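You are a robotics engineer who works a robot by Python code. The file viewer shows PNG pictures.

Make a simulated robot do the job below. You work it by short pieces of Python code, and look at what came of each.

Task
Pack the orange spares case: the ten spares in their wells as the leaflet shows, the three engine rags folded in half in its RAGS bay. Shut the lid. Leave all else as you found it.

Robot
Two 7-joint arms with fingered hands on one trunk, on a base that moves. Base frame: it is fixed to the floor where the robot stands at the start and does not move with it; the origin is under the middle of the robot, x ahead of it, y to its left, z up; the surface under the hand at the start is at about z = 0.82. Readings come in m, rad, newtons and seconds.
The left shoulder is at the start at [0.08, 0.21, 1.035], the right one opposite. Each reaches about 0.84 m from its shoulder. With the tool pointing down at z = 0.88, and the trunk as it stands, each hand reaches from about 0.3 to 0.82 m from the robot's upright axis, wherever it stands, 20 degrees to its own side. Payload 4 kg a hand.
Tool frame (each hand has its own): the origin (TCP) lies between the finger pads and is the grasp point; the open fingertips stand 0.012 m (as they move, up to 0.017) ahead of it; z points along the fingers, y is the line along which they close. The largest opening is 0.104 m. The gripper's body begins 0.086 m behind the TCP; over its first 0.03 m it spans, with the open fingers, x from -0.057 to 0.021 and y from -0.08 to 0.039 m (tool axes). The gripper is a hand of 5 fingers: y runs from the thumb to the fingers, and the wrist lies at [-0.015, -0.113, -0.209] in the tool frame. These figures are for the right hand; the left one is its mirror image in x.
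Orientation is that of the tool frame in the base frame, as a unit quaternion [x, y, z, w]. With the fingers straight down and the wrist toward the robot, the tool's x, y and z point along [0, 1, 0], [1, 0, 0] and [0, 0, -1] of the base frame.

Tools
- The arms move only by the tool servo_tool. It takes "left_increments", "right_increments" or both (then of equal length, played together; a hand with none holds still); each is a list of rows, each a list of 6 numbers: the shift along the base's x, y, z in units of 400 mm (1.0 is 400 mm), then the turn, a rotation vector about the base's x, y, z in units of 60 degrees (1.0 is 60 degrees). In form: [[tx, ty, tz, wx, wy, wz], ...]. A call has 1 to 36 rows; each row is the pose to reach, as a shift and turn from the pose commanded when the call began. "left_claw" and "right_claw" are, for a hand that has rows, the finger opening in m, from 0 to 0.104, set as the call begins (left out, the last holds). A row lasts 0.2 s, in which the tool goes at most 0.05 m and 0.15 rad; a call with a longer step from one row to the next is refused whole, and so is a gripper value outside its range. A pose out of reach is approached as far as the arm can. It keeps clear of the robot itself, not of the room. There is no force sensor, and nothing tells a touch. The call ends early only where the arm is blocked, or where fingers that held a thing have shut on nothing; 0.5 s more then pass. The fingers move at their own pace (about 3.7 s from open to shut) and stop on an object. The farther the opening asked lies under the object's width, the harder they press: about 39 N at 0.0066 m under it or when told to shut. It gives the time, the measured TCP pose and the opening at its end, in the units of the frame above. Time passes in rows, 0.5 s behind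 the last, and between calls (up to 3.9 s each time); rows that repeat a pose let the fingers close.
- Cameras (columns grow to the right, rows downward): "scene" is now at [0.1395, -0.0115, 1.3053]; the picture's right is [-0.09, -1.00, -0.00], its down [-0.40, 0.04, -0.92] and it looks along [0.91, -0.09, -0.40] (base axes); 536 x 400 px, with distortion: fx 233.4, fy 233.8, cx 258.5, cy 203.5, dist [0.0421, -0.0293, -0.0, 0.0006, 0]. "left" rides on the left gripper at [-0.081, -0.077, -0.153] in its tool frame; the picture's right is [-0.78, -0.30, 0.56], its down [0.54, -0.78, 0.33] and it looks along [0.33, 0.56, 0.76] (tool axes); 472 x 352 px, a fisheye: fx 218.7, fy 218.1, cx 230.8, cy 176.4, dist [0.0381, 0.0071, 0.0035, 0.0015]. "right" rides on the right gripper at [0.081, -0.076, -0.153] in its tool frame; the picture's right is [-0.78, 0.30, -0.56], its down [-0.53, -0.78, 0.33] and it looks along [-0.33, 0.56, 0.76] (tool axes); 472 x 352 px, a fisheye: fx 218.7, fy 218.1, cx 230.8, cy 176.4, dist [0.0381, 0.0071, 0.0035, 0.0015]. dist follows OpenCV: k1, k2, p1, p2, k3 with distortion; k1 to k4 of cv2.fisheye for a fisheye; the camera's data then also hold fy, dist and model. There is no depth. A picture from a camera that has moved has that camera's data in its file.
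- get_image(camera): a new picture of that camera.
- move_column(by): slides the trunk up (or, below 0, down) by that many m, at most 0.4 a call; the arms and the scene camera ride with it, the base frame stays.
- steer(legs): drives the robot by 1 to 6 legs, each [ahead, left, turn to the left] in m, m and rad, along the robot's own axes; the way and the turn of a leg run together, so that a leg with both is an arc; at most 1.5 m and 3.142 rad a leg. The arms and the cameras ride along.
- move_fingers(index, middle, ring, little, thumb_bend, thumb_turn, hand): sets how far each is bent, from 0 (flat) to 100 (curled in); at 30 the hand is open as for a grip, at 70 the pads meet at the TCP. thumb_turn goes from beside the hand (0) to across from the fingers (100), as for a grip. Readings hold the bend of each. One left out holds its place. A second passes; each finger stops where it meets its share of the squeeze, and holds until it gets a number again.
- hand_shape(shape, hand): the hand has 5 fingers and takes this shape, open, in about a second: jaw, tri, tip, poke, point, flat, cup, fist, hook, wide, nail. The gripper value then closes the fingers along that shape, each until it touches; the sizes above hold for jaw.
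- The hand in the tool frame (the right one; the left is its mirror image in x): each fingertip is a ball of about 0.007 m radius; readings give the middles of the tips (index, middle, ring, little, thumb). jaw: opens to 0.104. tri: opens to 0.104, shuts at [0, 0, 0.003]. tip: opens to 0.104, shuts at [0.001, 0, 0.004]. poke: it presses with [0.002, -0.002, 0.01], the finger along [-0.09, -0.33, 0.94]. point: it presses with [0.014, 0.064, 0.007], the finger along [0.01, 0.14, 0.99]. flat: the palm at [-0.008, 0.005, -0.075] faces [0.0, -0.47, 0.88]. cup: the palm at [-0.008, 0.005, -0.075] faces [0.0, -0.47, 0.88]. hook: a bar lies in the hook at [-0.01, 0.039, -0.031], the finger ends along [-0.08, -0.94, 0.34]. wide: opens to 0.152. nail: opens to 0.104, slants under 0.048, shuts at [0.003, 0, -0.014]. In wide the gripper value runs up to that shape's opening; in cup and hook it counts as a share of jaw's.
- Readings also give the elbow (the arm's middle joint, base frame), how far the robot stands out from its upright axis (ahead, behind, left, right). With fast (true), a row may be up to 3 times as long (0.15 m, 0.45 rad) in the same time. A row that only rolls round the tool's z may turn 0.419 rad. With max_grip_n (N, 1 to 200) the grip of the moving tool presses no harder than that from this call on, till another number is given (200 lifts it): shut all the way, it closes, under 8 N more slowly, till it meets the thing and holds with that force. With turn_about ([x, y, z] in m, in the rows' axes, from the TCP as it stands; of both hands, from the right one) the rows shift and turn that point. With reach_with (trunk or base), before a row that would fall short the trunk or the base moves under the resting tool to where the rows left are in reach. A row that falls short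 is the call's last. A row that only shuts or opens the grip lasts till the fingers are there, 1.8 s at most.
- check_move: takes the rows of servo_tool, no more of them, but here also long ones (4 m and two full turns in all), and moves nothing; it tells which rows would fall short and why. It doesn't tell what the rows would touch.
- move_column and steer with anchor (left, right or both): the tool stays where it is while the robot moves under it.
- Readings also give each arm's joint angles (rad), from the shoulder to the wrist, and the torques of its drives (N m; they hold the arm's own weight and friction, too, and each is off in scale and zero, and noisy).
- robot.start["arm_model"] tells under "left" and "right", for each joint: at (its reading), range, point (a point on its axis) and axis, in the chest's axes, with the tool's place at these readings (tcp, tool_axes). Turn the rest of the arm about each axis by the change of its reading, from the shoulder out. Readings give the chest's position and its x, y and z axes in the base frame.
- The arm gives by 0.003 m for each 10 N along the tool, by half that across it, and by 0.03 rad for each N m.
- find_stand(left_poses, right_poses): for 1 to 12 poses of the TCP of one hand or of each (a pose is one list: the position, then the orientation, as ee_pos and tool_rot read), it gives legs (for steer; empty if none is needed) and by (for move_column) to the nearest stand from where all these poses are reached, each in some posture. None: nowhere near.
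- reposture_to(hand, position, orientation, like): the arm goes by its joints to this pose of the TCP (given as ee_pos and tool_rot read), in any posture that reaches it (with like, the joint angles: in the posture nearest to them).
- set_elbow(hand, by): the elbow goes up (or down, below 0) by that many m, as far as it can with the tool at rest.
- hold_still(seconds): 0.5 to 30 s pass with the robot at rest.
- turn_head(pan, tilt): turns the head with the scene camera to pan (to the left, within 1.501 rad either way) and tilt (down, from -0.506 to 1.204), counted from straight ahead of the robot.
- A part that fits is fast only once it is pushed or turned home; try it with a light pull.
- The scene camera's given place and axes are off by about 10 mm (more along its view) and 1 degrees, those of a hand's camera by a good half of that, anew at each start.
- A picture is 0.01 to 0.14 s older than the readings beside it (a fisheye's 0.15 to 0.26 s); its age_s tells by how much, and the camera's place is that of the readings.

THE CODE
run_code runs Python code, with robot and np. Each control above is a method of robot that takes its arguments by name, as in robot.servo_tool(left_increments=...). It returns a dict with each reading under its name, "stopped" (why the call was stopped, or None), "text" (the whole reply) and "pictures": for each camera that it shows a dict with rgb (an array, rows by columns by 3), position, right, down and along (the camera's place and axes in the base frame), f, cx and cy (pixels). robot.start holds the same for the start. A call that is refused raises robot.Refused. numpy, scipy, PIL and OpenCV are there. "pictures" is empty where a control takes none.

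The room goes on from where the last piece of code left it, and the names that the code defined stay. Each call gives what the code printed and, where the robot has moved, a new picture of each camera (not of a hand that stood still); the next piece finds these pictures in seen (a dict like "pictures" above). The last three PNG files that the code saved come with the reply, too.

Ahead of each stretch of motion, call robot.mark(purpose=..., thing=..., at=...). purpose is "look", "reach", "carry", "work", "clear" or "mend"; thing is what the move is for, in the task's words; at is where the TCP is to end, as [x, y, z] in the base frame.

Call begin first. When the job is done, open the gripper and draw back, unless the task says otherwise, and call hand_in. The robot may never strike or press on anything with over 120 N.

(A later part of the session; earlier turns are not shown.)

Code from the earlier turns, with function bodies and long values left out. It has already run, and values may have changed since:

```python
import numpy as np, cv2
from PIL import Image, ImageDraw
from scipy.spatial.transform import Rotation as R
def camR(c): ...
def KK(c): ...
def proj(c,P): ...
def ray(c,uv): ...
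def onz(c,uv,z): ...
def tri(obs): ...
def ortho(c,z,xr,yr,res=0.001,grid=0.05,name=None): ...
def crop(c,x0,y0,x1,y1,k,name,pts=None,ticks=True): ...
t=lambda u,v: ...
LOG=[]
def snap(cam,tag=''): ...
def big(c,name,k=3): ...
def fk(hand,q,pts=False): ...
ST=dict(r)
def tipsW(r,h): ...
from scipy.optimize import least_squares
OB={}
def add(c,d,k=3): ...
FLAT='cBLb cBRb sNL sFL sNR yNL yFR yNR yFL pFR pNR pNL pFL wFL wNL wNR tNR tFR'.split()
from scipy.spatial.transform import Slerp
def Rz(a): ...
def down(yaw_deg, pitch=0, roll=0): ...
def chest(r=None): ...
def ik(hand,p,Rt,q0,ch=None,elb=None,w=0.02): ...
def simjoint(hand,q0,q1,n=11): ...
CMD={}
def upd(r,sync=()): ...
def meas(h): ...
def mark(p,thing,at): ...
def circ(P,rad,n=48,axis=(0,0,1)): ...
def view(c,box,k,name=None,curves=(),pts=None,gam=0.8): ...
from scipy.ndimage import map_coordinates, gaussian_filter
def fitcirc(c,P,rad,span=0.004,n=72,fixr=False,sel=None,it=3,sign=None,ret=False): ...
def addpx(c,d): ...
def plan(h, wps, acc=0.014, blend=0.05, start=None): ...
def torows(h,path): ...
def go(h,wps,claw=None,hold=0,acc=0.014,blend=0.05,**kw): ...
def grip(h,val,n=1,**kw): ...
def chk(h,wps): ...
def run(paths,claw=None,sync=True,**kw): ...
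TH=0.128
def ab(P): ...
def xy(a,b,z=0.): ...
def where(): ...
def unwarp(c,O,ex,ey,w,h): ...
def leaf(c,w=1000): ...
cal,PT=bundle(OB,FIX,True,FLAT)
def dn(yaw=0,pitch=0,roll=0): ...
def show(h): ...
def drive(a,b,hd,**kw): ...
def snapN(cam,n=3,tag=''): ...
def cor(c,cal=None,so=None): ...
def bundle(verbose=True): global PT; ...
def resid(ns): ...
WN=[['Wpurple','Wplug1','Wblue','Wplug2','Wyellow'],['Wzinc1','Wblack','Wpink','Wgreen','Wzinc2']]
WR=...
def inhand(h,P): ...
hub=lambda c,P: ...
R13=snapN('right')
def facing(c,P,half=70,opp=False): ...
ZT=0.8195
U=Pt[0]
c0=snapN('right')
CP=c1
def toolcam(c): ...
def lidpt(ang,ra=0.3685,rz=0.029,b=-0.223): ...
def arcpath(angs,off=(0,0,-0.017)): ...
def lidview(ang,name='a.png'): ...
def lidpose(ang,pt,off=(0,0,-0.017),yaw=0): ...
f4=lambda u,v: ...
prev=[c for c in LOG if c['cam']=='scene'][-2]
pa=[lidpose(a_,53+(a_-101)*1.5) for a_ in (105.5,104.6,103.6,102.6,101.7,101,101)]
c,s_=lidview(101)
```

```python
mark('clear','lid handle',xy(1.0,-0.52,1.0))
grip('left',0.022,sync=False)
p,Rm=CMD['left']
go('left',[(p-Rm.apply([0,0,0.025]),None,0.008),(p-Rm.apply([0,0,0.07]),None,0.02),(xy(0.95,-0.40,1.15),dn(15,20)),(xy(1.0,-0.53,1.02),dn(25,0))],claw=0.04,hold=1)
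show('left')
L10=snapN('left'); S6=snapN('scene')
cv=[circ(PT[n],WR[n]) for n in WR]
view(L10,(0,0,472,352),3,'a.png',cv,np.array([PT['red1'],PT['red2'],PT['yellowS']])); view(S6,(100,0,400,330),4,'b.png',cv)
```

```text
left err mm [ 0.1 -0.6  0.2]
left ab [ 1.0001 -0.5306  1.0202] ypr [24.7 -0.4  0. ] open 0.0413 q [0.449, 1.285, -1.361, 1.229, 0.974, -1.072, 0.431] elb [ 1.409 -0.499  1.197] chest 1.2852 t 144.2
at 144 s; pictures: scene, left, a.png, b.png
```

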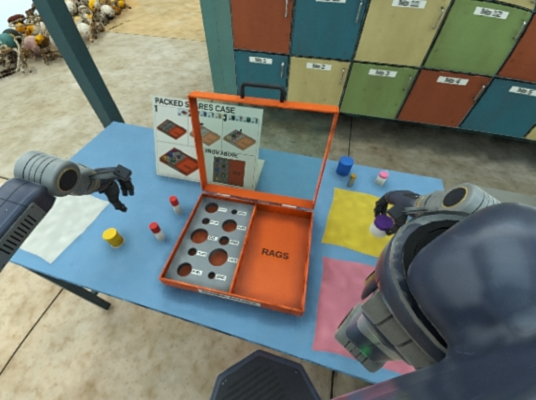

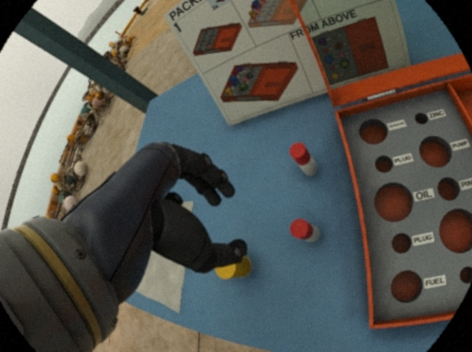

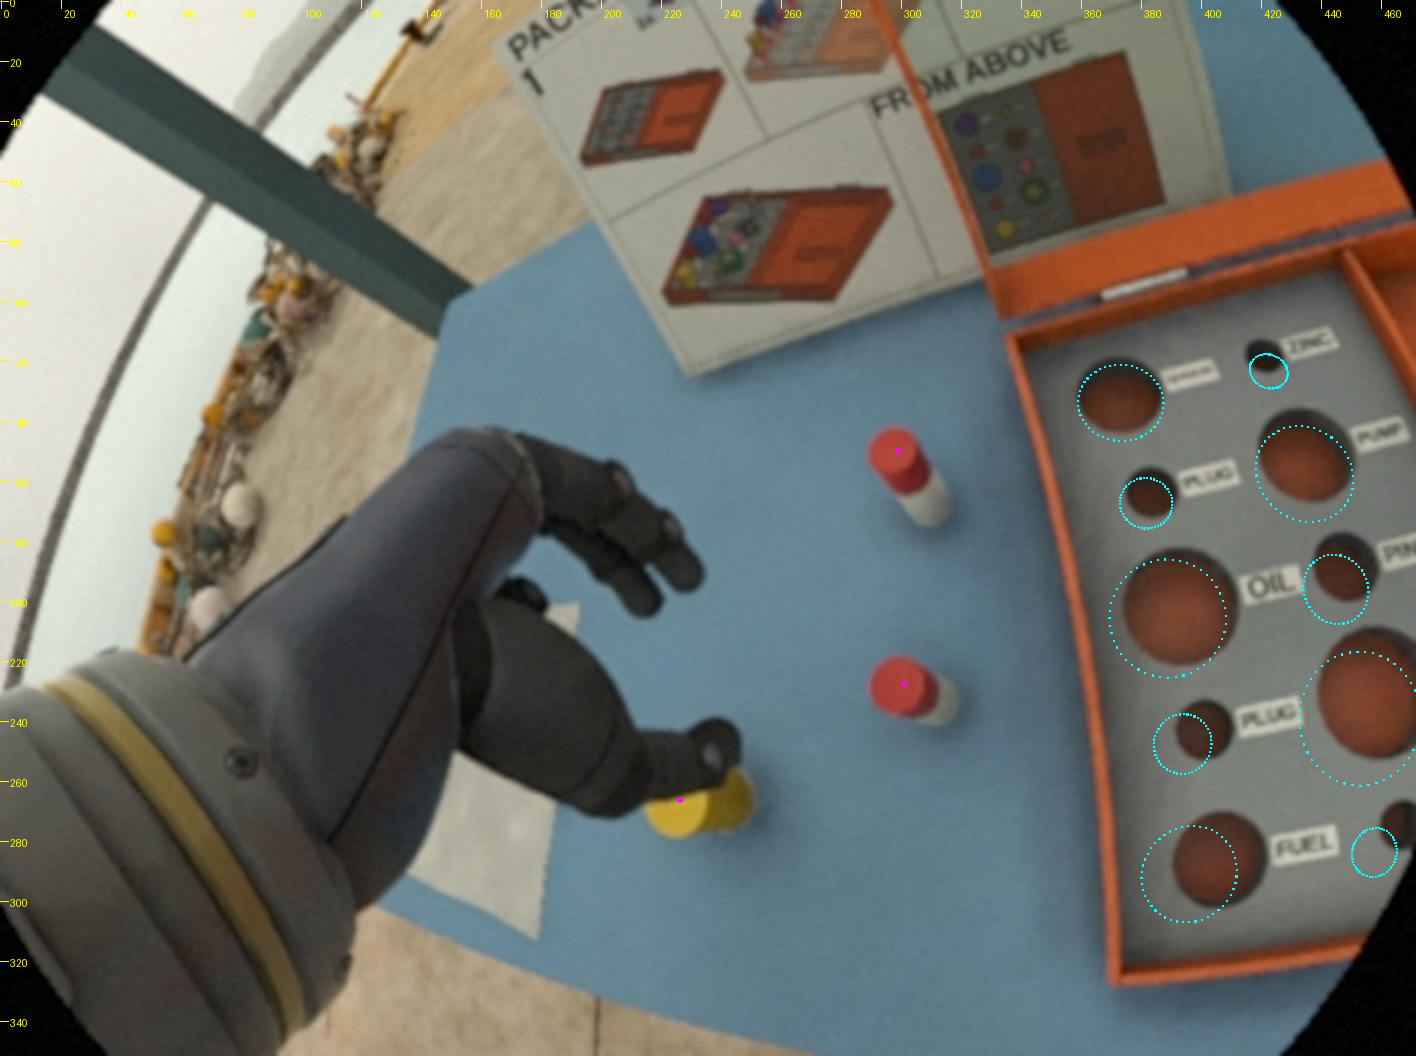

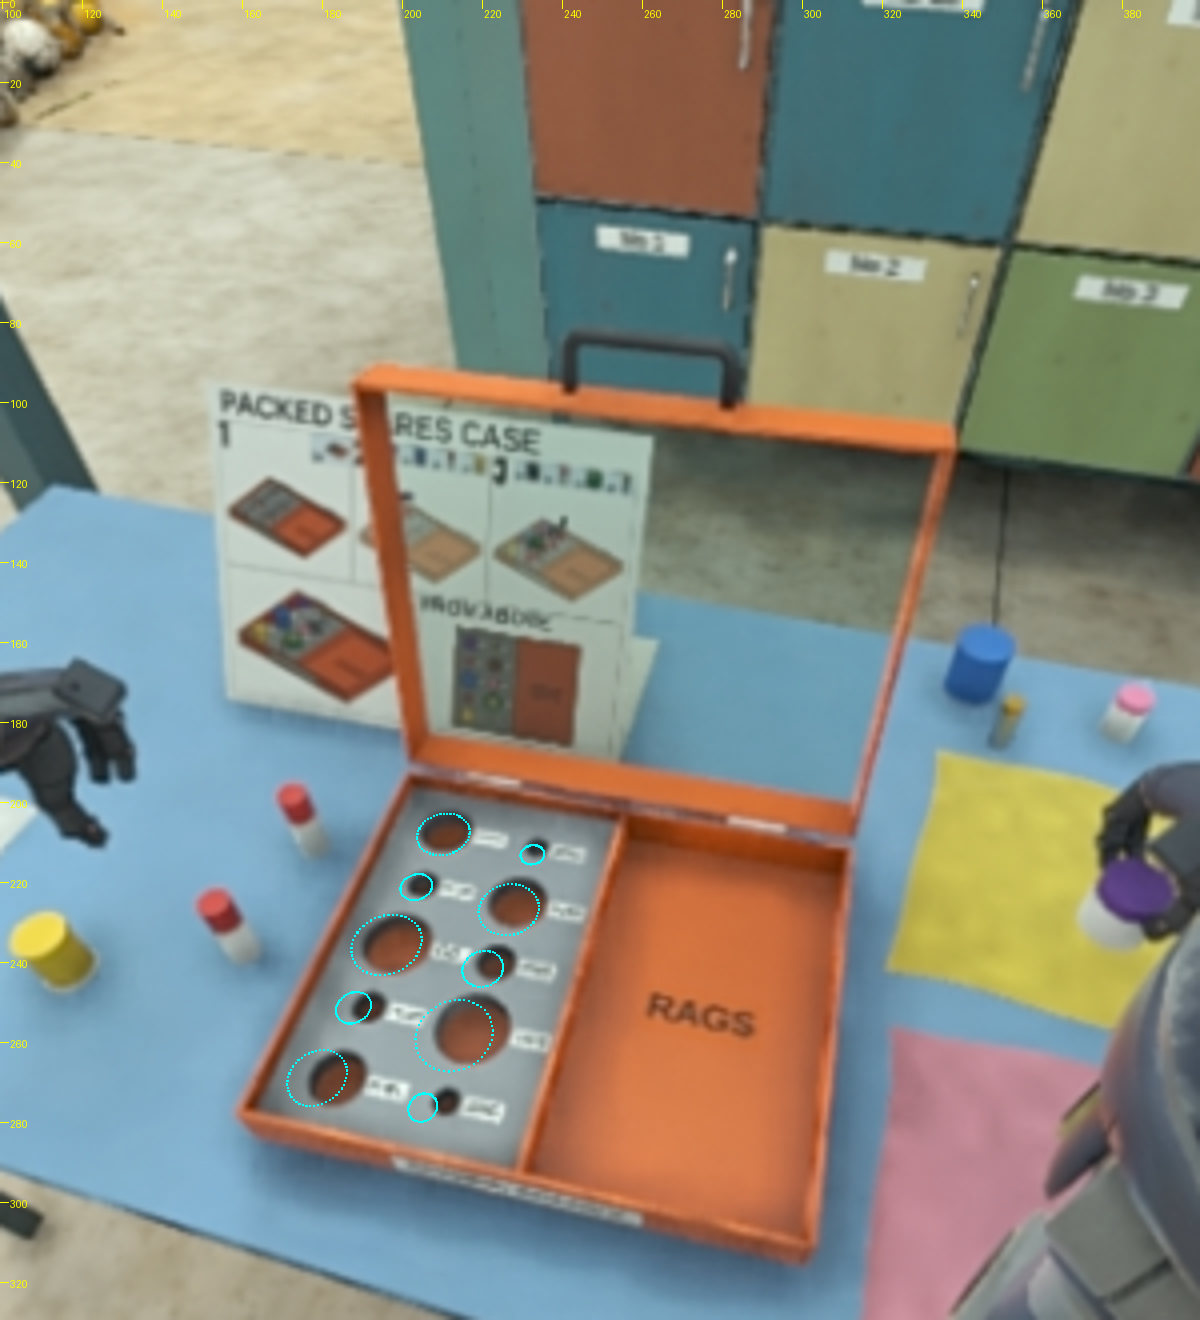

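```python
W0={n:PT[n].copy() for n in WR}
for n in list(OB):
    if n[0]=='W' or n[0]=='c': OB[n+'_0']=OB.pop(n)
FLAT=[n+'_0' if n[0]=='c' else n for n in FLAT]
ZF=0.8447
GL={WN[j][i]:np.array([0.059*i,0.085*j]) for j in(0,1) for i in range(5)}
CASE=np.array([*xy(0.847,-0.376)[:2],TH+np.radians(3.6)])
def cw(u,v,z=None,case=None):   # case frame -> world; u toward the front, v toward the rag bay, from the purple well
    k=CASE if case is None else case; c_,s_=np.cos(k[2]),np.sin(k[2]); return np.array([k[0]+c_*u-s_*v,k[1]+s_*u+c_*v,ZF if z is None else z])
def well(n,case=None,z=None): return cw(*GL[n],z,case)
def lin(c): 
    if 'lin' not in c: c['lin']=np.stack([gaussian_filter((c['rgb'][...,i]/255.)**GAM,0.5) for i in range(3)],-1)
    return c['lin']
GAM=1.0
def radial(c,X):
    uv=proj(cor(c),X.reshape(-1,3)); im=lin(c); H,W_=im.shape[:2]
    V=np.stack([map_coordinates(im[...,i],[uv[:,1],uv[:,0]],order=1,mode='nearest') for i in range(3)],-1).reshape(*X.shape[:2],3)
    ok=((uv[:,0]>2)&(uv[:,0]<W_-3)&(uv[:,1]>2)&(uv[:,1]<H-3)).reshape(X.shape[:2]).all(1)
    return V,ok
def welledges(c,n,case,span,z=None):
    th=np.linspace(0,2*np.pi,int(40+WR[n]*1500),endpoint=False); D=np.c_[np.cos(th),np.sin(th),0*th]; P=well(n,case,z); s=np.linspace(-span,span,41)
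    V,ok=radial(c,P+D[:,None,:]*(WR[n]+s)[None,:,None]); Lm=V[...,1:].mean(-1)
    g=np.gradient(gaussian_filter(Lm,(0,1.2)),axis=1); j=g[:,3:-3].argmax(1)+3; k=np.arange(len(th)); gm=g[k,j]
    w_=np.maximum(g-0.5*gm[:,None],0)*(np.abs(np.arange(41)[None]-j[:,None])<10); ss=(w_*s).sum(1)/np.maximum(w_.sum(1),1e-9)
    d=int(np.clip(0.002/(s[1]-s[0]),3,14)); o=V[k,np.minimum(j+d,40)]; i=V[k,np.maximum(j-d,0)]
    ok&=(j>3)&(j<37)&(o[:,1:].mean(1)>1.45*i[:,1:].mean(1))&(np.abs(o[:,0]-o[:,1])<0.16*o[:,1])&(np.abs(o[:,2]-o[:,1])<0.2*o[:,1])&(o[:,1]>0.15**GAM)
    return (P+D*(WR[n]+ss)[:,None])[ok]
def gridfit(c,names,near=None,span=0.005,case=None,z=None,quiet=False,lockang=False):
    k=(CASE if case is None else case).copy(); a0=k[2]
    for it,sp in enumerate((span,0.0035,0.003)):
        E={n:welledges(c,n,k,sp,z) for n in names}; E={n:e for n,e in E.items() if len(e)>5}
        wt={n:1 if near is None else 1/(1+(np.linalg.norm(GL[n]-GL[near])/0.09)**2) for n in E}
        f=lambda x:np.concatenate([(np.linalg.norm(e[:,:2]-well(n,x)[:2],axis=1)-WR[n]-x[3])*1000*wt[n] for n,e in E.items()]+[[(x[2]-a0)*(5000 if lockang else 100),x[3]*3000]])
        o=least_squares(f,[*k,0],loss='cauchy',f_scale=0.3,x_scale=0.001); k=o.x[:3]
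    if not quiet:
        print('grid',c['cam'],ab([k[0],k[1],0])[0,:2],'ang',np.degrees(k[2]-TH).round(2),'dr',(o.x[3]*1000).round(2),'med',np.median(np.abs(o.fun)).round(2))
        out=[]
        for n,e in E.items():
            if len(e)>25:
                q=least_squares(lambda x:(np.linalg.norm(e[:,:2]-x[:2],axis=1)-x[2])*1000,[*well(n,k)[:2],WR[n]],loss='cauchy',f_scale=0.3,x_scale=.001).x
                out.append(f"{n[1:]}({len(e)}) {((q[:2]-well(n,k)[:2])*1000).round(1)} r{(q[2]*1000):.1f}")
        print('   ','; '.join(out))
    c['E']=E; return k
for GAM in (1.0,2.2):
    for c in (L10,S6): c.pop('lin',None); k=gridfit(c,list(WR),span=0.007)
GAM=1.0
for c in (L10,S6): c.pop('lin',None)
CASE=gridfit(L10,list(WR),span=0.007,quiet=True)
view(L10,(340,100,472,320),5,'a.png',list(L10['E'].values()))
for yw in(30,45,60):
  for z in(1.0,1.1,1.2):
    q,e,P=ik('right',well('Wpurple',z=0.865),dn(yw),[0.5,0.7,-0.8,1.4,0.3,-1.1,0.3],elb=z); print(yw,q.round(2),round(e,4),ab(P[3])[0].round(2),ab(P[5])[0].round(2))
```

```text
grid left [ 0.8461 -0.3759] ang 3.48 dr 0.04 med 0.15
    purple(75) [-0.1 -0.2] r23.5; plug1(60) [-0.1 -0. ] r13.6; blue(82) [ 0. -0.] r28.6; plug2(60) [-0.1  0. ] r13.6; yellow(72) [-0.  0.] r21.6; zinc1(55) [-0.1  0.2] r10.5; black(78) [0.1 0. ] r25.5; pink(64) [0.  0.1] r16.6; green(55) [ 0.1 -0.1] r29.5; zinc2(32) [0.1 0.1] r10.5
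grid scene [ 0.8474 -0.375 ] ang 3.55 dr -0.36 med 0.48
    purple(42) [-0.7 -0.3] r23.4; plug1(57) [-0.  -0.2] r12.7; blue(72) [0.2 0. ] r28.1; plug2(60) [0.1 0.2] r13.2; yellow(72) [ 0.  -0.1] r21.2; zinc1(49) [-0.1  0.2] r9.0; black(72) [-0.5 -0.2] r25.0; pink(64) [-0. -0.] r16.3; green(81) [-0.1 -0.1] r29.7; zinc2(55) [0.3 0.1] r10.0
grid left [ 0.8461 -0.3759] ang 3.5 dr 0.62 med 0.15
    purple(75) [-0.1 -0.1] r24.1; plug1(59) [-0.2  0. ] r14.3; blue(79) [-0.1  0. ] r29.1; plug2(60) [-0.  0.] r14.2; yellow(71) [-0.  0.] r22.1; zinc1(54) [0.1 0. ] r11.2; black(77) [ 0.1 -0.1] r26.1; pink(63) [ 0. -0.] r17.2; green(55) [ 0.1 -0.1] r30.0; zinc2(32) [0.1 0.2] r11.2
grid scene [ 0.8474 -0.3749] ang 3.52 dr 0.66 med 0.51
    purple(41) [-0.7 -0.3] r24.7; blue(55) [0.4 0.1] r29.2; yellow(39) [ 0.3 -0.1] r22.1; black(41) [0.8 0.5] r25.4; pink(30) [0.2 0.2] r17.1; green(42) [-0.2 -0.2] r30.2
30 [-0.2   0.62  0.    1.03 -0.31 -1.08  0.53] 0.0007 [ 1.1  -0.06  1.03] [ 0.94 -0.3   1.07]
30 [ 0.35  0.92 -1.29  1.03  0.32 -1.08  1.07] 0.0 [ 0.97 -0.01  1.1 ] [ 0.94 -0.31  1.07]
30 [ 0.34  1.26 -1.9   1.03  0.74 -0.9   1.42] 0.0 [ 0.92 -0.03  1.2 ] [ 0.94 -0.31  1.07]
45 [-0.14  0.6   0.    1.06 -0.1  -1.02  0.16] 0.0006 [ 1.1  -0.05  1.03] [ 0.92 -0.28  1.07]
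45 [ 0.43  0.92 -1.31  1.05  0.46 -0.93  0.75] 0.0 [0.96 0.01 1.1 ] [ 0.92 -0.29  1.07]
45 [ 0.42  1.26 -1.9   1.05  0.8  -0.73  1.12] 0.0 [ 0.91 -0.01  1.2 ] [ 0.92 -0.28  1.07]
60 [-0.07  0.62  0.    1.04  0.13 -1.02 -0.22] 0.0007 [ 1.09 -0.04  1.03] [ 0.89 -0.27  1.07]
60 [ 0.48  0.92 -1.29  1.03  0.68 -0.82  0.33] 0.0 [0.96 0.02 1.1 ] [ 0.89 -0.27  1.07]
60 [ 0.47  1.26 -1.9   1.03  1.03 -0.56  0.68] 0.0 [0.91 0.   1.2 ] [ 0.89 -0.27  1.07]
at 144 s; pictures: a.png
```

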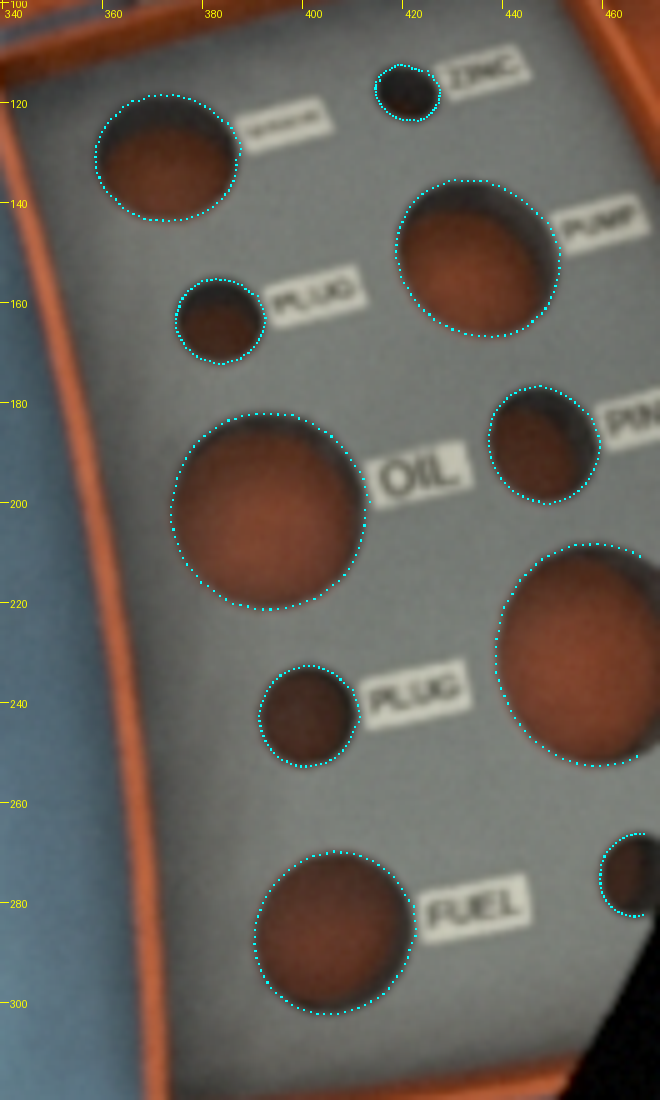

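```python
GAM=2.2
for c in LOG: c.pop('lin',None)
WR={n:r_ for n,r_ in zip(WR,[.024,.0141,.029,.0141,.0221,.0111,.026,.017,.030,.0111])}; print(WR)
def welledges(c,n,case,span,z=None):
    th=np.linspace(0,2*np.pi,int(40+WR[n]*1500),endpoint=False); D=np.c_[np.cos(th),np.sin(th),0*th]; P=well(n,case,z); s=np.linspace(-span,span,41)
    V,ok=radial(c,P+D[:,None,:]*(WR[n]+s)[None,:,None]); Lm=V[...,1:].mean(-1)
    g=np.gradient(gaussian_filter(Lm,(0,1.2)),axis=1); j=g[:,3:-3].argmax(1)+3; k=np.arange(len(th)); gm=g[k,j]
    w_=np.maximum(g-0.5*gm[:,None],0)*(np.abs(np.arange(41)[None]-j[:,None])<10); ss=(w_*s).sum(1)/np.maximum(w_.sum(1),1e-9)
    V=np.maximum(V,0)**(1/GAM); d=int(np.clip(0.002/(s[1]-s[0]),3,14)); o=V[k,np.minimum(j+d,40)]; i=V[k,np.maximum(j-d,0)]
    ok&=(j>3)&(j<37)&(o[:,1:].mean(1)>1.35*i[:,1:].mean(1))&(np.abs(o[:,0]-o[:,1])<0.2*o[:,1])&(np.abs(o[:,2]-o[:,1])<0.25*o[:,1])&(o[:,1]>0.12)
    return (P+D*(WR[n]+ss)[:,None])[ok]
def arc(c,P,rad,half,opp=False,span=0.003,fixr=True,ctr=0,it=3,n=90):
    # fits a level circle at P's height to the arc facing (or away from) the camera
    P=np.array(P,float); d=cor(c)['position']-P; a0=np.arctan2(d[1],d[0])+(np.pi if opp else 0)+np.radians(ctr)
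    th=a0+np.radians(np.linspace(-half,half,n)); D=np.c_[np.cos(th),np.sin(th),0*th]; r_=rad
    for k in range(it):
        s=np.linspace(-span,span,41); V,ok=radial(c,P+D[:,None,:]*(r_+s)[None,:,None])
        G=np.gradient(gaussian_filter(V,(0.7,1.5,0)),axis=1); g=np.linalg.norm(G,axis=2); gn=g/(np.linalg.norm(V,axis=2)+0.01)**0.3
        j=gn[:,2:-2].argmax(1)+2; kk=np.arange(n); gm=g[kk,j]; gd=np.maximum((G*(G[kk,j]/np.maximum(gm,1e-9)[:,None])[:,None,:]).sum(2),0)
        w_=np.maximum(gd-0.5*gm[:,None],0)*(np.abs(np.arange(41)[None]-j[:,None])<10); ss=(w_*s).sum(1)/np.maximum(w_.sum(1),1e-9)
        E=P+D*(r_+ss)[:,None]; w=np.minimum(gm/np.median(gm),1)*((j>2)&(j<38))*ok
        o=least_squares(lambda x:np.r_[(np.hypot(E[:,0]-x[0],E[:,1]-x[1])-x[2])*w*1000,(x[2]-rad)*(1e6 if fixr else 1)],[P[0],P[1],r_],loss='cauchy',f_scale=0.25,x_scale=0.001)
        if fixr: o=least_squares(lambda x:(np.hypot(E[:,0]-x[0],E[:,1]-x[1])-rad)*w*1000,P[:2],loss='cauchy',f_scale=0.25,x_scale=0.001)
        else: r_=o.x[2]
        P[:2]=o.x[:2]; span=max(span*0.75,0.002)
    c.setdefault('arcs',[]).append(E[w>0.3]); return P,round(r_*1000,2),round(float(np.median(np.abs(o.fun))),2)
def tool(c):
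    h=c['cam']; return np.array(c['st'][h+'_ee_pos']),R.from_quat(c['st'][h+'_tool_rot'])
for c in (R13,c0,CP):
    for fx in (False,True):
        a_=arc(c,U,.023,110,True,fixr=fx); b_=arc(c,[*U[:2],ZT],.0228,80,fixr=fx); print(fx,a_,b_,((a_[0]-b_[0])*1000).round(1))
view(CP,(170,170,280,280),9,'a.png',CP['arcs'][-2:],gam=0.6)
```

```text
{'Wpurple': 0.024, 'Wplug1': 0.0141, 'Wblue': 0.029, 'Wplug2': 0.0141, 'Wyellow': 0.0221, 'Wzinc1': 0.0111, 'Wblack': 0.026, 'Wpink': 0.017, 'Wgreen': 0.03, 'Wzinc2': 0.0111}
False (array([ 0.5934, -0.031 ,  0.8649]), np.float64(23.36), 0.08) (array([ 0.5935, -0.031 ,  0.8195]), np.float64(23.49), 0.11) [-0.1  0.1 45.4]
True (array([ 0.593 , -0.0308,  0.8649]), 23.0, 0.12) (array([ 0.5943, -0.0316,  0.8195]), 22.8, 0.15) [-1.3  0.8 45.4]
False (array([ 0.5925, -0.0293,  0.8649]), np.float64(23.52), 0.12) (array([ 0.5936, -0.0298,  0.8195]), np.float64(23.49), 0.06) [-1.1  0.6 45.4]
True (array([ 0.5919, -0.0293,  0.8649]), 23.0, 0.18) (array([ 0.5944, -0.0303,  0.8195]), 22.8, 0.11) [-2.5  1.  45.4]
False (array([ 0.5926, -0.0303,  0.8649]), np.float64(23.48), 0.08) (array([ 0.5941, -0.0308,  0.8195]), np.float64(23.13), 0.1) [-1.5  0.5 45.4]
True (array([ 0.5924, -0.0298,  0.8649]), 23.0, 0.2) (array([ 0.5945, -0.0309,  0.8195]), 22.8, 0.11) [-2.2  1.1 45.4]
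at 144 s; pictures: a.png
```

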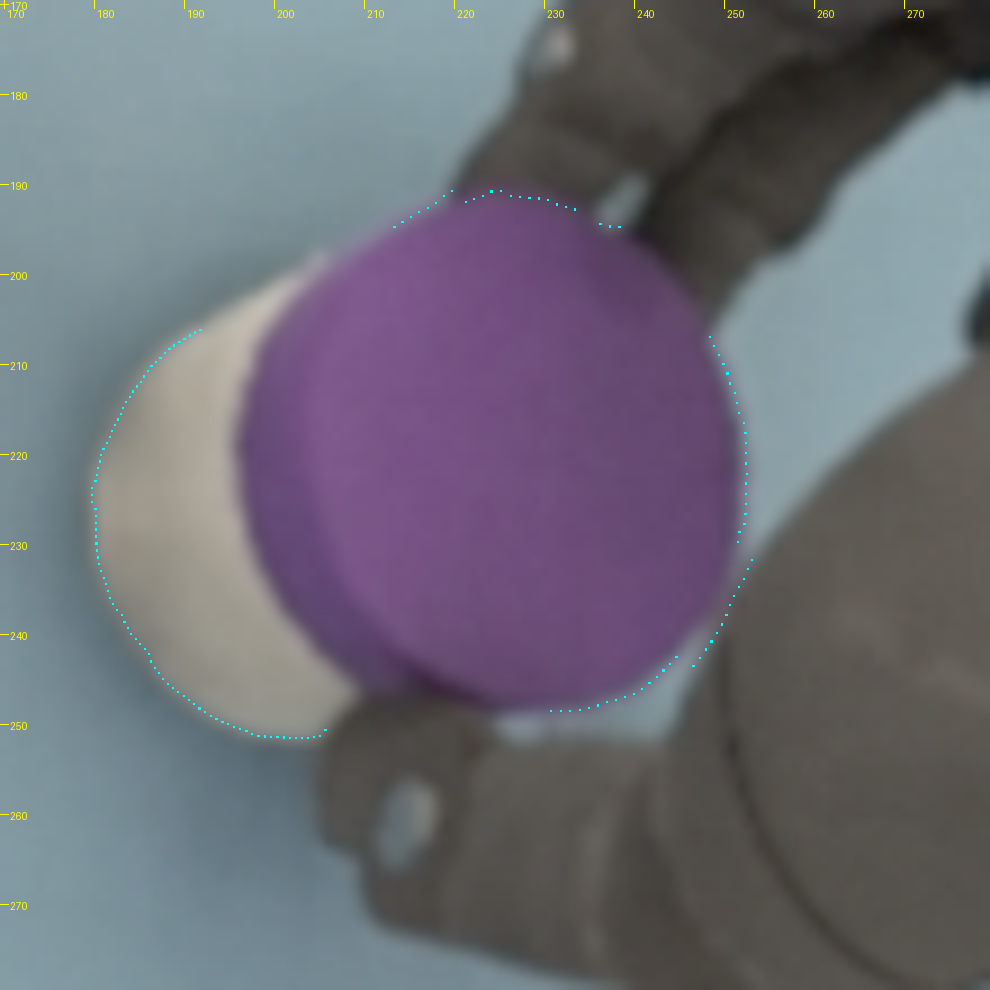

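```python
HELD={}
def hold_rec(h,c,Pb,Pt,rb,rt):
    p,Rm=tool(c); HELD[h]=dict(b=Rm.inv().apply(Pb-p),t=Rm.inv().apply(Pt-p),rb=rb,rt=rt); print('in hand: foot',(HELD[h]['b']*1000).round(1),'top',(HELD[h]['t']*1000).round(1))
hold_rec('right',CP,arc(CP,[*U[:2],ZT],.0234,75)[0],arc(CP,U,.0235,110,True)[0],.0234,.0235)
def over(h,n,gap,Rm): return well(n,z=ZF+gap)-Rm.apply(HELD[h]['b'])
Rm=dn(55)
mark('carry','purple-lidded pot into its well',over('right','Wpurple',-0.021,Rm))
w=[(xy(0.92,-0.10,0.98),dn(40)),(over('right','Wpurple',0.04,Rm),Rm),(over('right','Wpurple',0.004,Rm),Rm,0.015)]
chk('right',w)
go('right',w,hold=1,blend=0.03)
show('right')
def measure(h,n,empty,name='a.png',halfb=70,ctrb=0,top=True,box=(110,120,290,300)):
    global CASE
    c=snapN(h,4); p,Rm=tool(c); H=HELD[h]
    k=gridfit(c,empty,near=n)
    b,_,eb=arc(c,p+Rm.apply(H['b']),H['rb'],halfb,ctr=ctrb); bf=arc(c,b,H['rb'],halfb,fixr=False,ctr=ctrb); c['arcs'].pop()
    d=well(n,k)-b; print('foot',ab(b)[0],eb,'free r',bf[1],((bf[0]-b)*1000).round(1),'in hand',(Rm.inv().apply(b-p)*1000).round(1),'to well mm (xy)',(d*1000).round(2),'ab',(ab(d)[0]*1000).round(2))
    tl=None
    if top:
        t_,_,et=arc(c,p+Rm.apply(H['t']),H['rt'],105,True); tl=(t_-b); print('top-foot mm',(tl*1000).round(1),et,'top in hand',(Rm.inv().apply(t_-p)*1000).round(1))
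    view(c,box,6,name,list(c['E'].values())+c['arcs'],circ(well(n,k),WR[n],16),gam=0.6)
    c['k']=k;c['b']=b;c['d']=d;c['tl']=tl; return c
EMPTY=list(WR)
m=measure('right','Wpurple',EMPTY)
```

```text
in hand: foot [ 0.4 -0.4 42.2] top [-0.4  0.6 -3.2]
every row is in reach
right fingertips at the last pose, as now bent (base frame): [[0.884, -0.291, 0.887], [0.869, -0.28, 0.887], [0.866, -0.25, 0.957], [0.857, -0.243, 0.962], [0.901, -0.239, 0.888]]
right err mm [ 0.5 -0.7 -0.9]
right ab [ 0.8459 -0.3768  0.89  ] ypr [54.8 -0.2  0.4] open 0.0362 q [0.319, 0.73, -0.775, 1.119, 0.358, -1.04, 0.227] elb [1.013 0.003 1.053] chest 1.2861 t 148.2
grid right [ 0.8444 -0.3752] ang 3.48 dr 0.1 med 0.04
    plug1(60) [-0.  -0.1] r14.2; blue(82) [ 0.1 -0.1] r29.1; plug2(32) [0.2 0.2] r14.3; zinc1(53) [-0.1  0.1] r11.2; black(54) [0.  0.1] r26.1
foot [ 0.8469 -0.3765  0.8478] 0.07 free r 22.91 [0.6 0.1 0. ] in hand [ 0.3 -0.6 42.2] to well mm (xy) [-2.59  1.   -3.11] ab [-2.44  1.32 -3.11]
top-foot mm [-1.1 -0.5 45.4] 0.18 top in hand [-0.   0.2 -3.2]
at 148 s; pictures: scene, right, a.png
```

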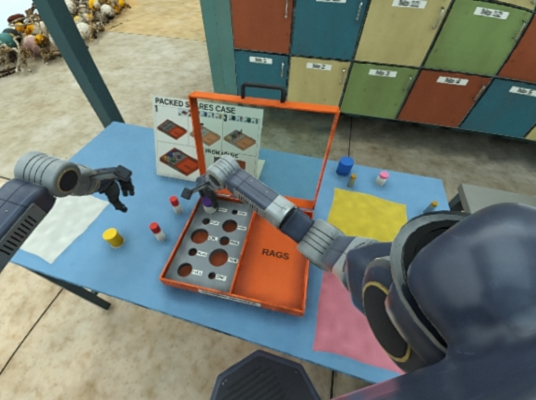

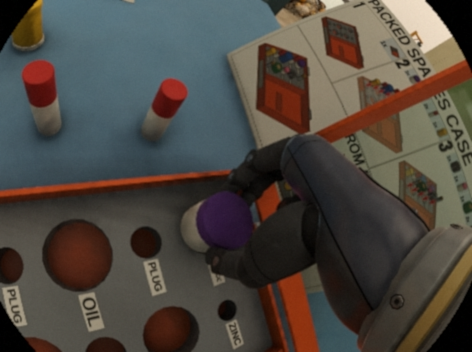

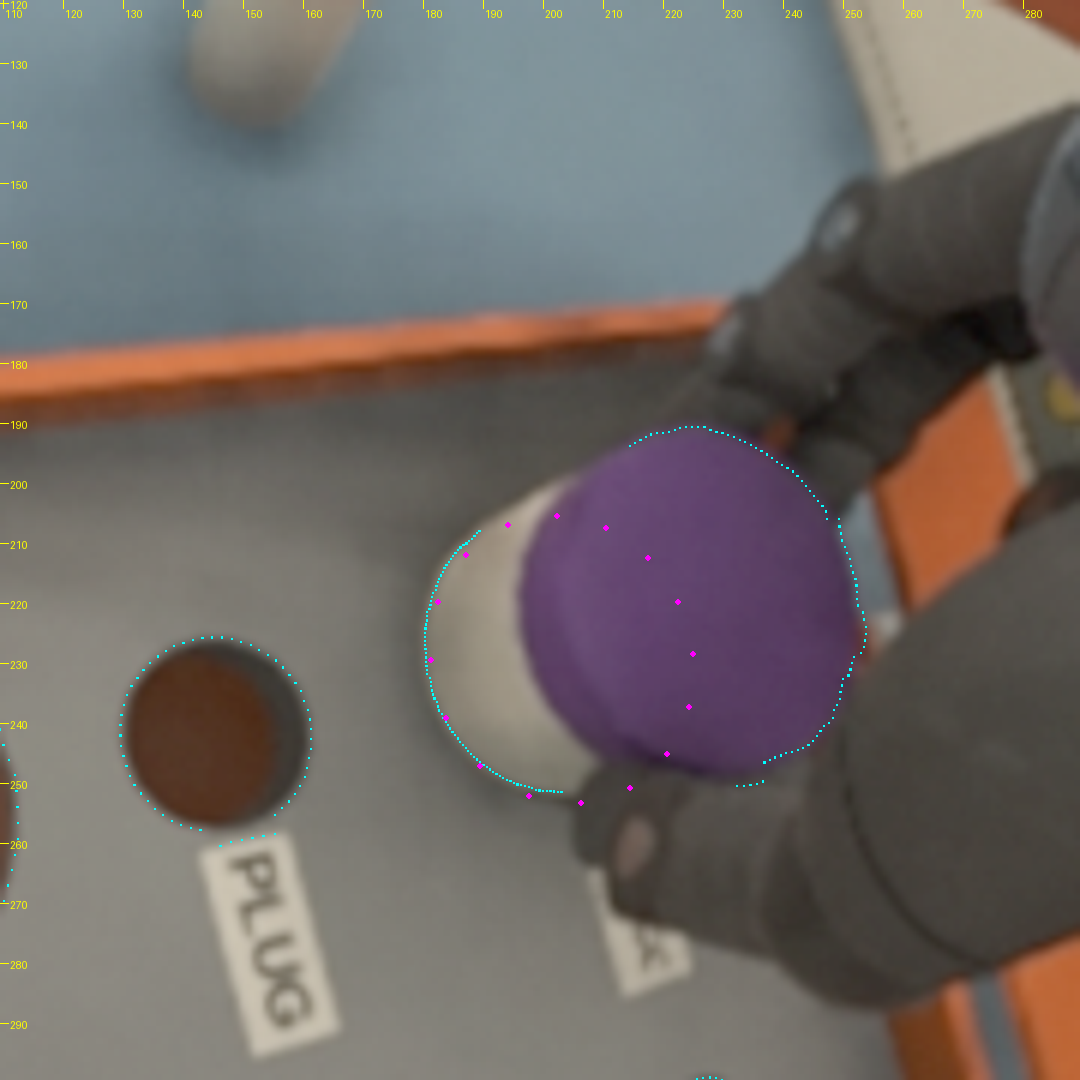

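```python
def nudge(h,d,n=2,rot=None,**kw):
    p,Rm=CMD[h]; d=np.array(d,float); R2=Rm if rot is None else rot*Rm
    sl=Slerp([0,1],R.concatenate([Rm,R2]))
    return run({h:[(p+d*min(1,(i+1)/n),sl(min(1,(i+1)/n))) for i in range(n+1)]},**kw)
CASE=m['k']
nudge('right',[m['d'][0]-0.0003,m['d'][1],-0.001],n=1)
m=measure('right','Wpurple',EMPTY)
```

```text
right err mm [-0.5  0.2  0.2]
grid right [ 0.8436 -0.3752] ang 3.55 dr 0.17 med 0.16
    plug1(59) [-0.  -0.4] r14.3; blue(82) [ 0.5 -0.3] r29.3; plug2(31) [ 1.3 -0.1] r14.5; zinc1(50) [-0.6  0.5] r11.3; black(54) [-0.   0.6] r26.3
foot [ 0.8433 -0.3746  0.847 ] 0.09 free r 23.2 [0.2 0.  0. ] in hand [-0.1 -0.7 42.2] to well mm (xy) [ 0.29 -0.52 -2.31] ab [ 0.22 -0.56 -2.31]
top-foot mm [-0.7 -0.6 45.4] 0.19 top in hand [-0.1  0.1 -3.2]
at 149 s; pictures: scene, right, a.png
```

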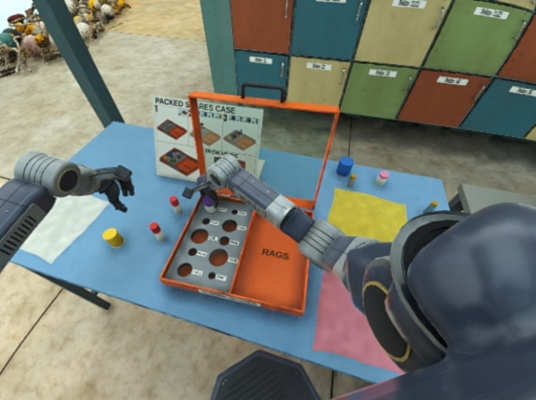

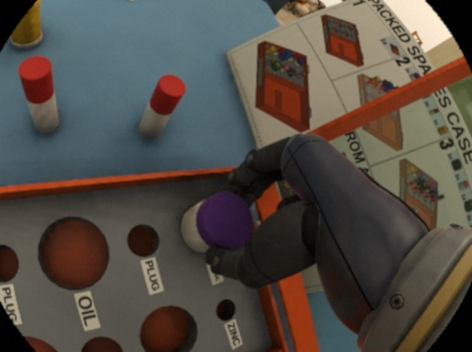

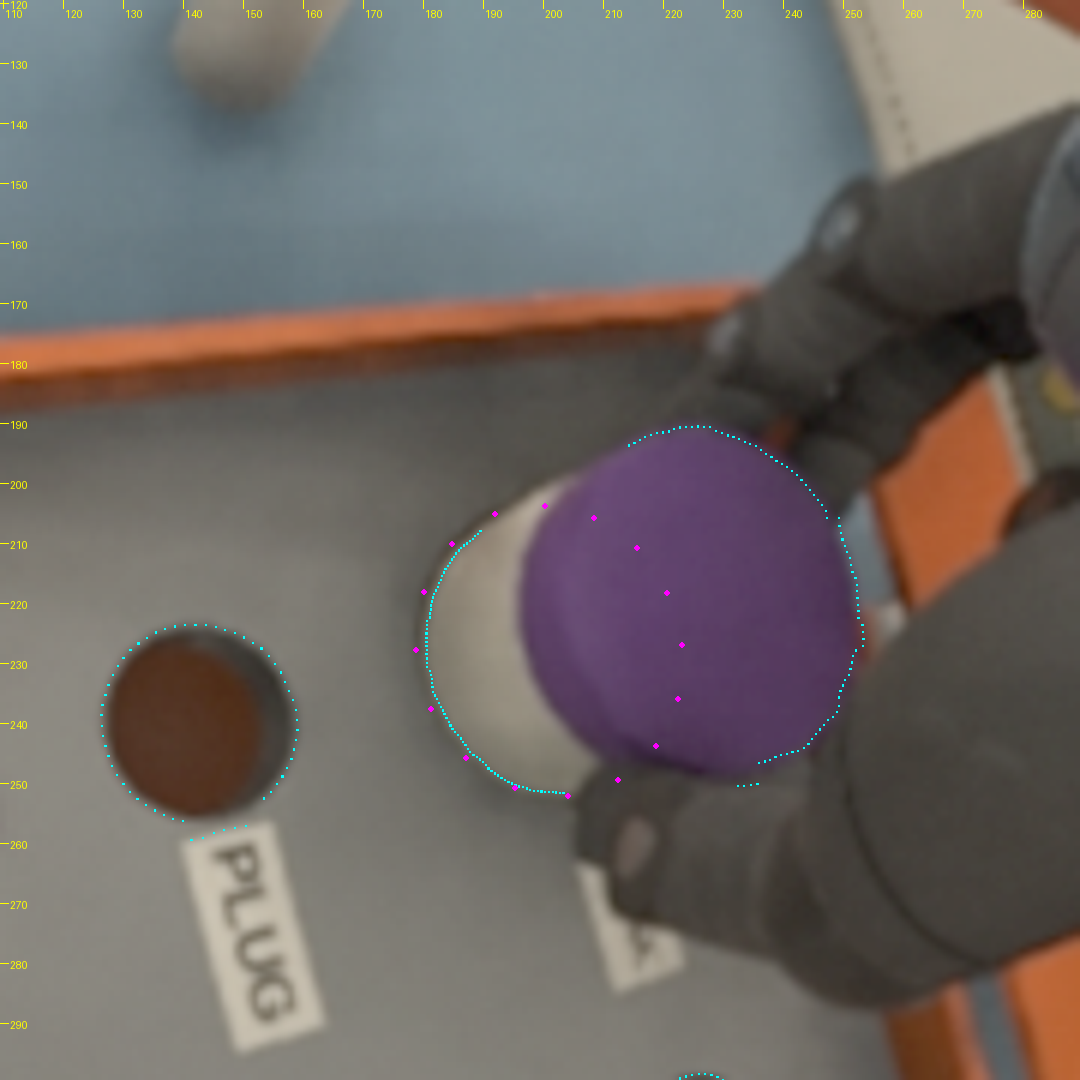

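```python
def mount(h): return toolcam({'cam':h,'f':218.7,'cx':230.8,'cy':176.4,'fy':218.1,'dist':np.array([0.0381,0.0071,0.0035,0.0015]),'model':'fisheye'})
_cor=cor
def cor(c,cal=None,so=None):
    if 'fixpose' in c and cal is None and so is None:
        d=dict(c); d['position'],M=c['fixpose']; d['right'],d['down'],d['along']=M; return d
    return _cor(c,cal,so)
def camtool(c):
    cc=cor(c); m_=mount(c['cam']); Rm=R.from_matrix(camR(cc).T@camR(m_)); return cc['position']-Rm.apply(m_['position']),Rm
def pnp(c,names,quiet=False,span=0.005,sz=0.0012,sr=0.005):
    c.pop('fixpose',None); k=gridfit(c,names,quiet=True,span=span); cc=cor(c); p0,M0=cc['position'],camR(cc); tp,_=camtool(c)
    # move the camera so that the case stays at CASE
    Q=Rz(CASE[2]-k[2]); base=np.array([k[0],k[1],0]); tgt=np.array([CASE[0],CASE[1],0])
    p1=Q.apply(p0-base)+tgt; M1=M0@Q.as_matrix().T; tp1=Q.apply(tp-base)+tgt; c['fixpose']=(p1,M1)
    for it in range(2):
        E={n:welledges(c,n,CASE,0.003) for n in names}; E={n:e for n,e in E.items() if len(e)>5}
        pc,Mc=c['fixpose']; rays=np.vstack([(e-pc)@Mc.T for e in E.values()]); ctr=np.vstack([np.tile(well(n)[:2],(len(e),1)) for n,e in E.items()]); rr=np.concatenate([[WR[n]]*len(e) for n,e in E.items()])
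        def pose(x):
            Q=R.from_rotvec(x[3:6]); return tp1+Q.apply(p1-tp1)+x[:3],M1@Q.as_matrix().T
        def f(x):
            p,M=pose(x); d=rays@M; X=p+d*((ZF-p[2])/d[:,2])[:,None]
            return np.r_[(np.linalg.norm(X[:,:2]-ctr,axis=1)-rr-x[6])/0.0003,x[2]/sz,x[3:5]/sr,x[5]/0.02,x[6]/0.0002]
        o=least_squares(f,np.zeros(7),loss='cauchy',f_scale=1.5,x_scale=0.001); c['fixpose']=pose(o.x)
    sd=np.sqrt(np.diag(np.linalg.pinv(o.jac.T@o.jac))); tp2,_=camtool(c); c['E']=E
    if not quiet: print('pnp',{n[1:]:len(e) for n,e in E.items()},'tcp shift',((tp2-tp)*1000).round(1),'tilt mrad',(o.x[3:6]*1000).round(1),'sd z,rx,ry',(sd[2:5]*1000).round(1),'dr',(o.x[6]*1000).round(2),'med',(np.median(np.abs(o.fun))*.3).round(2))
def measure(h,n,empty,name='a.png',halfb=70,ctrb=0,top=True,box=(110,120,290,300),c=None,topspan=105):
    c=c or snapN(h,4); H=HELD[h]; c['arcs']=[]
    pnp(c,[e for e in empty if e!=n]); p,Rm=camtool(c)
    b,_,eb=arc(c,p+Rm.apply(H['b']),H['rb'],halfb,ctr=ctrb); bf=arc(c,b,H['rb'],halfb,fixr=False,ctr=ctrb); c['arcs'].pop()
    d=well(n)-b; print('foot res',eb,'free r',bf[1],((bf[0]-b)*1000).round(1),'in hand',(Rm.inv().apply(b-p)*1000).round(1),'TO WELL mm (xy)',(d*1000).round(2))
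    tl=None
    if top:
        t_,_,et=arc(c,p+Rm.apply(H['t']),H['rt'],topspan,True); tl=(t_-b); print('top-foot mm',(tl*1000).round(1),et,'top in hand',(Rm.inv().apply(t_-p)*1000).round(1))
    if name: view(c,box,6,name,list(c['E'].values())+c['arcs'],circ(well(n),WR[n],16),gam=0.6)
    c['b']=b;c['d']=d;c['tl']=tl; return c
HELD['right']['rb']=0.0231
for c in [c for c in LOG if c['cam']=='right'][-2:]: m=measure('right','Wpurple',EMPTY,c=c)
```

```text
pnp {'plug1': 60, 'blue': 82, 'plug2': 32, 'zinc1': 54, 'black': 54, 'pink': 24, 'green': 13} tcp shift [-0.1 -0.  -0.2] tilt mrad [ 0.5 -0.2  0.2] sd z,rx,ry [0.2 2.5 1.4] dr 0.07 med 0.07
foot res 0.05 free r 22.94 [0.2 0.1 0. ] in hand [ 0.8 -0.4 42.2] TO WELL mm (xy) [-2.79  0.95 -2.6 ]
top-foot mm [-1.5 -0.7 45.4] 0.2 top in hand [ 0.1  0.7 -3.2]
pnp {'plug1': 60, 'blue': 81, 'plug2': 29, 'zinc1': 55, 'black': 54, 'pink': 24, 'green': 11} tcp shift [ 0.6  0.2 -1.7] tilt mrad [-1.3  0.4  2.2] sd z,rx,ry [0.2 2.6 1.4] dr 0.08 med 0.07
foot res 0.09 free r 23.24 [-0.2 -0.   0. ] in hand [ 0.5 -0.3 42.2] TO WELL mm (xy) [ 0.42 -0.61 -0.1 ]
top-foot mm [-1.3 -0.7 45.4] 0.19 top in hand [ 0.1  0.8 -3.2]
at 149 s; pictures: a.png
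```

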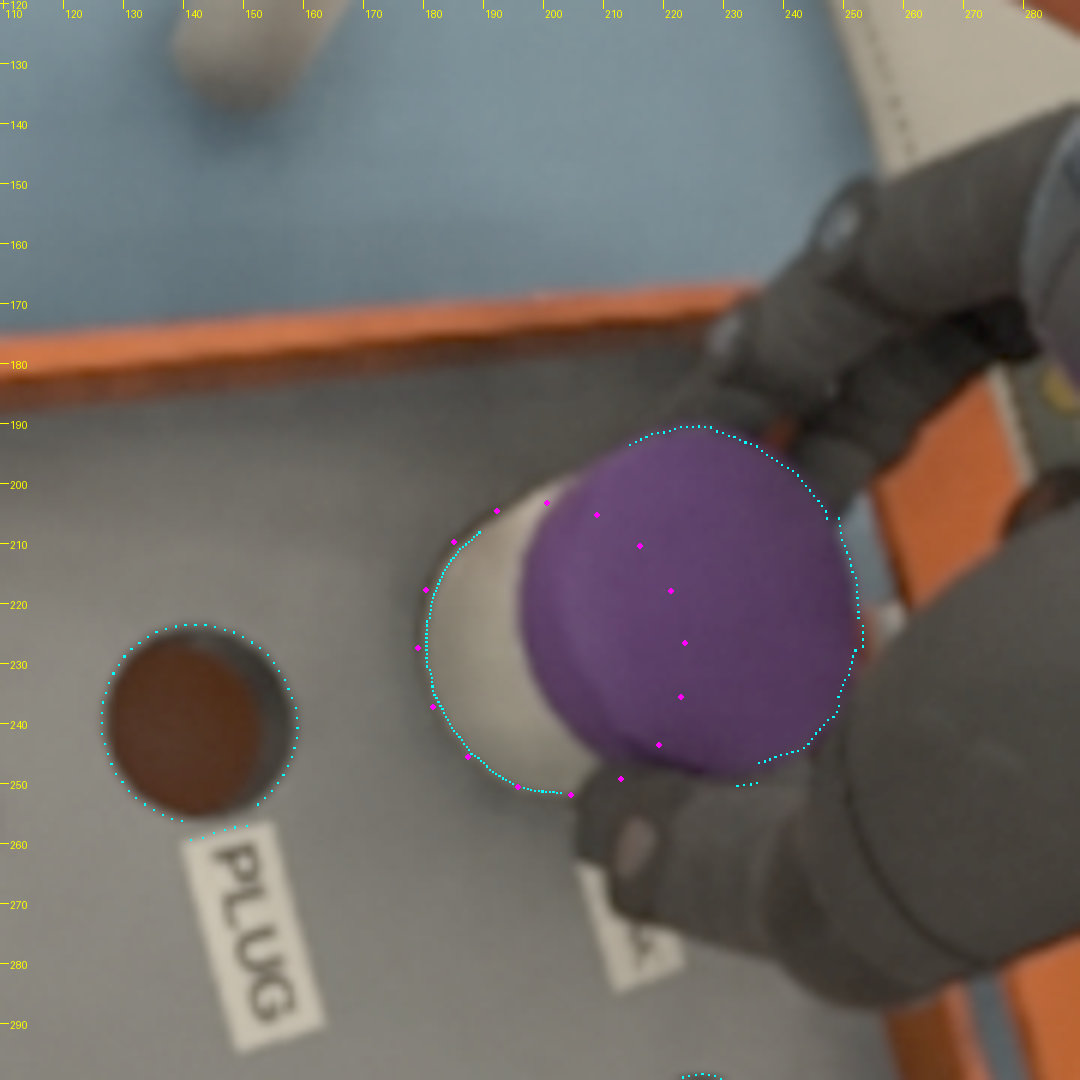

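```python
def descend(h,d,dz,step=0.004,first=True,**kw):
    p,Rm=CMD[h]; d=np.array([d[0],d[1],0.]); n=int(np.ceil(abs(dz)/step))
    return run({h:([(p+d,Rm)] if first else [])+[(p+d+[0,0,dz*(i+1)/n],Rm) for i in range(n)]},**kw)
descend('right',[0.0004,-0.0005],-0.010,0.003,sync=False)
print('err',((meas('right')[0]-CMD['right'][0])*1000).round(1)); show('right')
c=snapN('right'); pnp(c,EMPTY[1:]); p,Rm=camtool(c); print('foot z rel foam',(p+Rm.apply(HELD['right']['b']))[2]-ZF)
t_=arc(c,p+Rm.apply(HELD['right']['t']),.0235,105,True); print(Rm.inv().apply(t_[0]-p)*1000)
view(c,(110,120,290,300),6,'a.png',list(c['E'].values())+c['arcs'],circ(well('Wpurple'),.024,16),gam=0.6)
```

```text
err [0.2 0.2 0.2]
right ab [ 0.8433 -0.3755  0.8794] ypr [54.8 -0.2  0.4] open 0.0365 q [0.319, 0.721, -0.773, 1.091, 0.358, -1.007, 0.215] elb [1.015 0.003 1.051] chest 1.2861 t 150.2
pnp {'plug1': 59, 'blue': 81, 'plug2': 23, 'zinc1': 54, 'black': 49, 'pink': 16} tcp shift [ 0.3 -0.6 -0.7] tilt mrad [ 0.2 -1.9  0.6] sd z,rx,ry [0.2 2.9 1.5] dr 0.08 med 0.08
foot z rel foam -0.00860584872578396
[-0.0185  0.3663 -3.227 ]
at 150 s; pictures: scene, right, a.png
```

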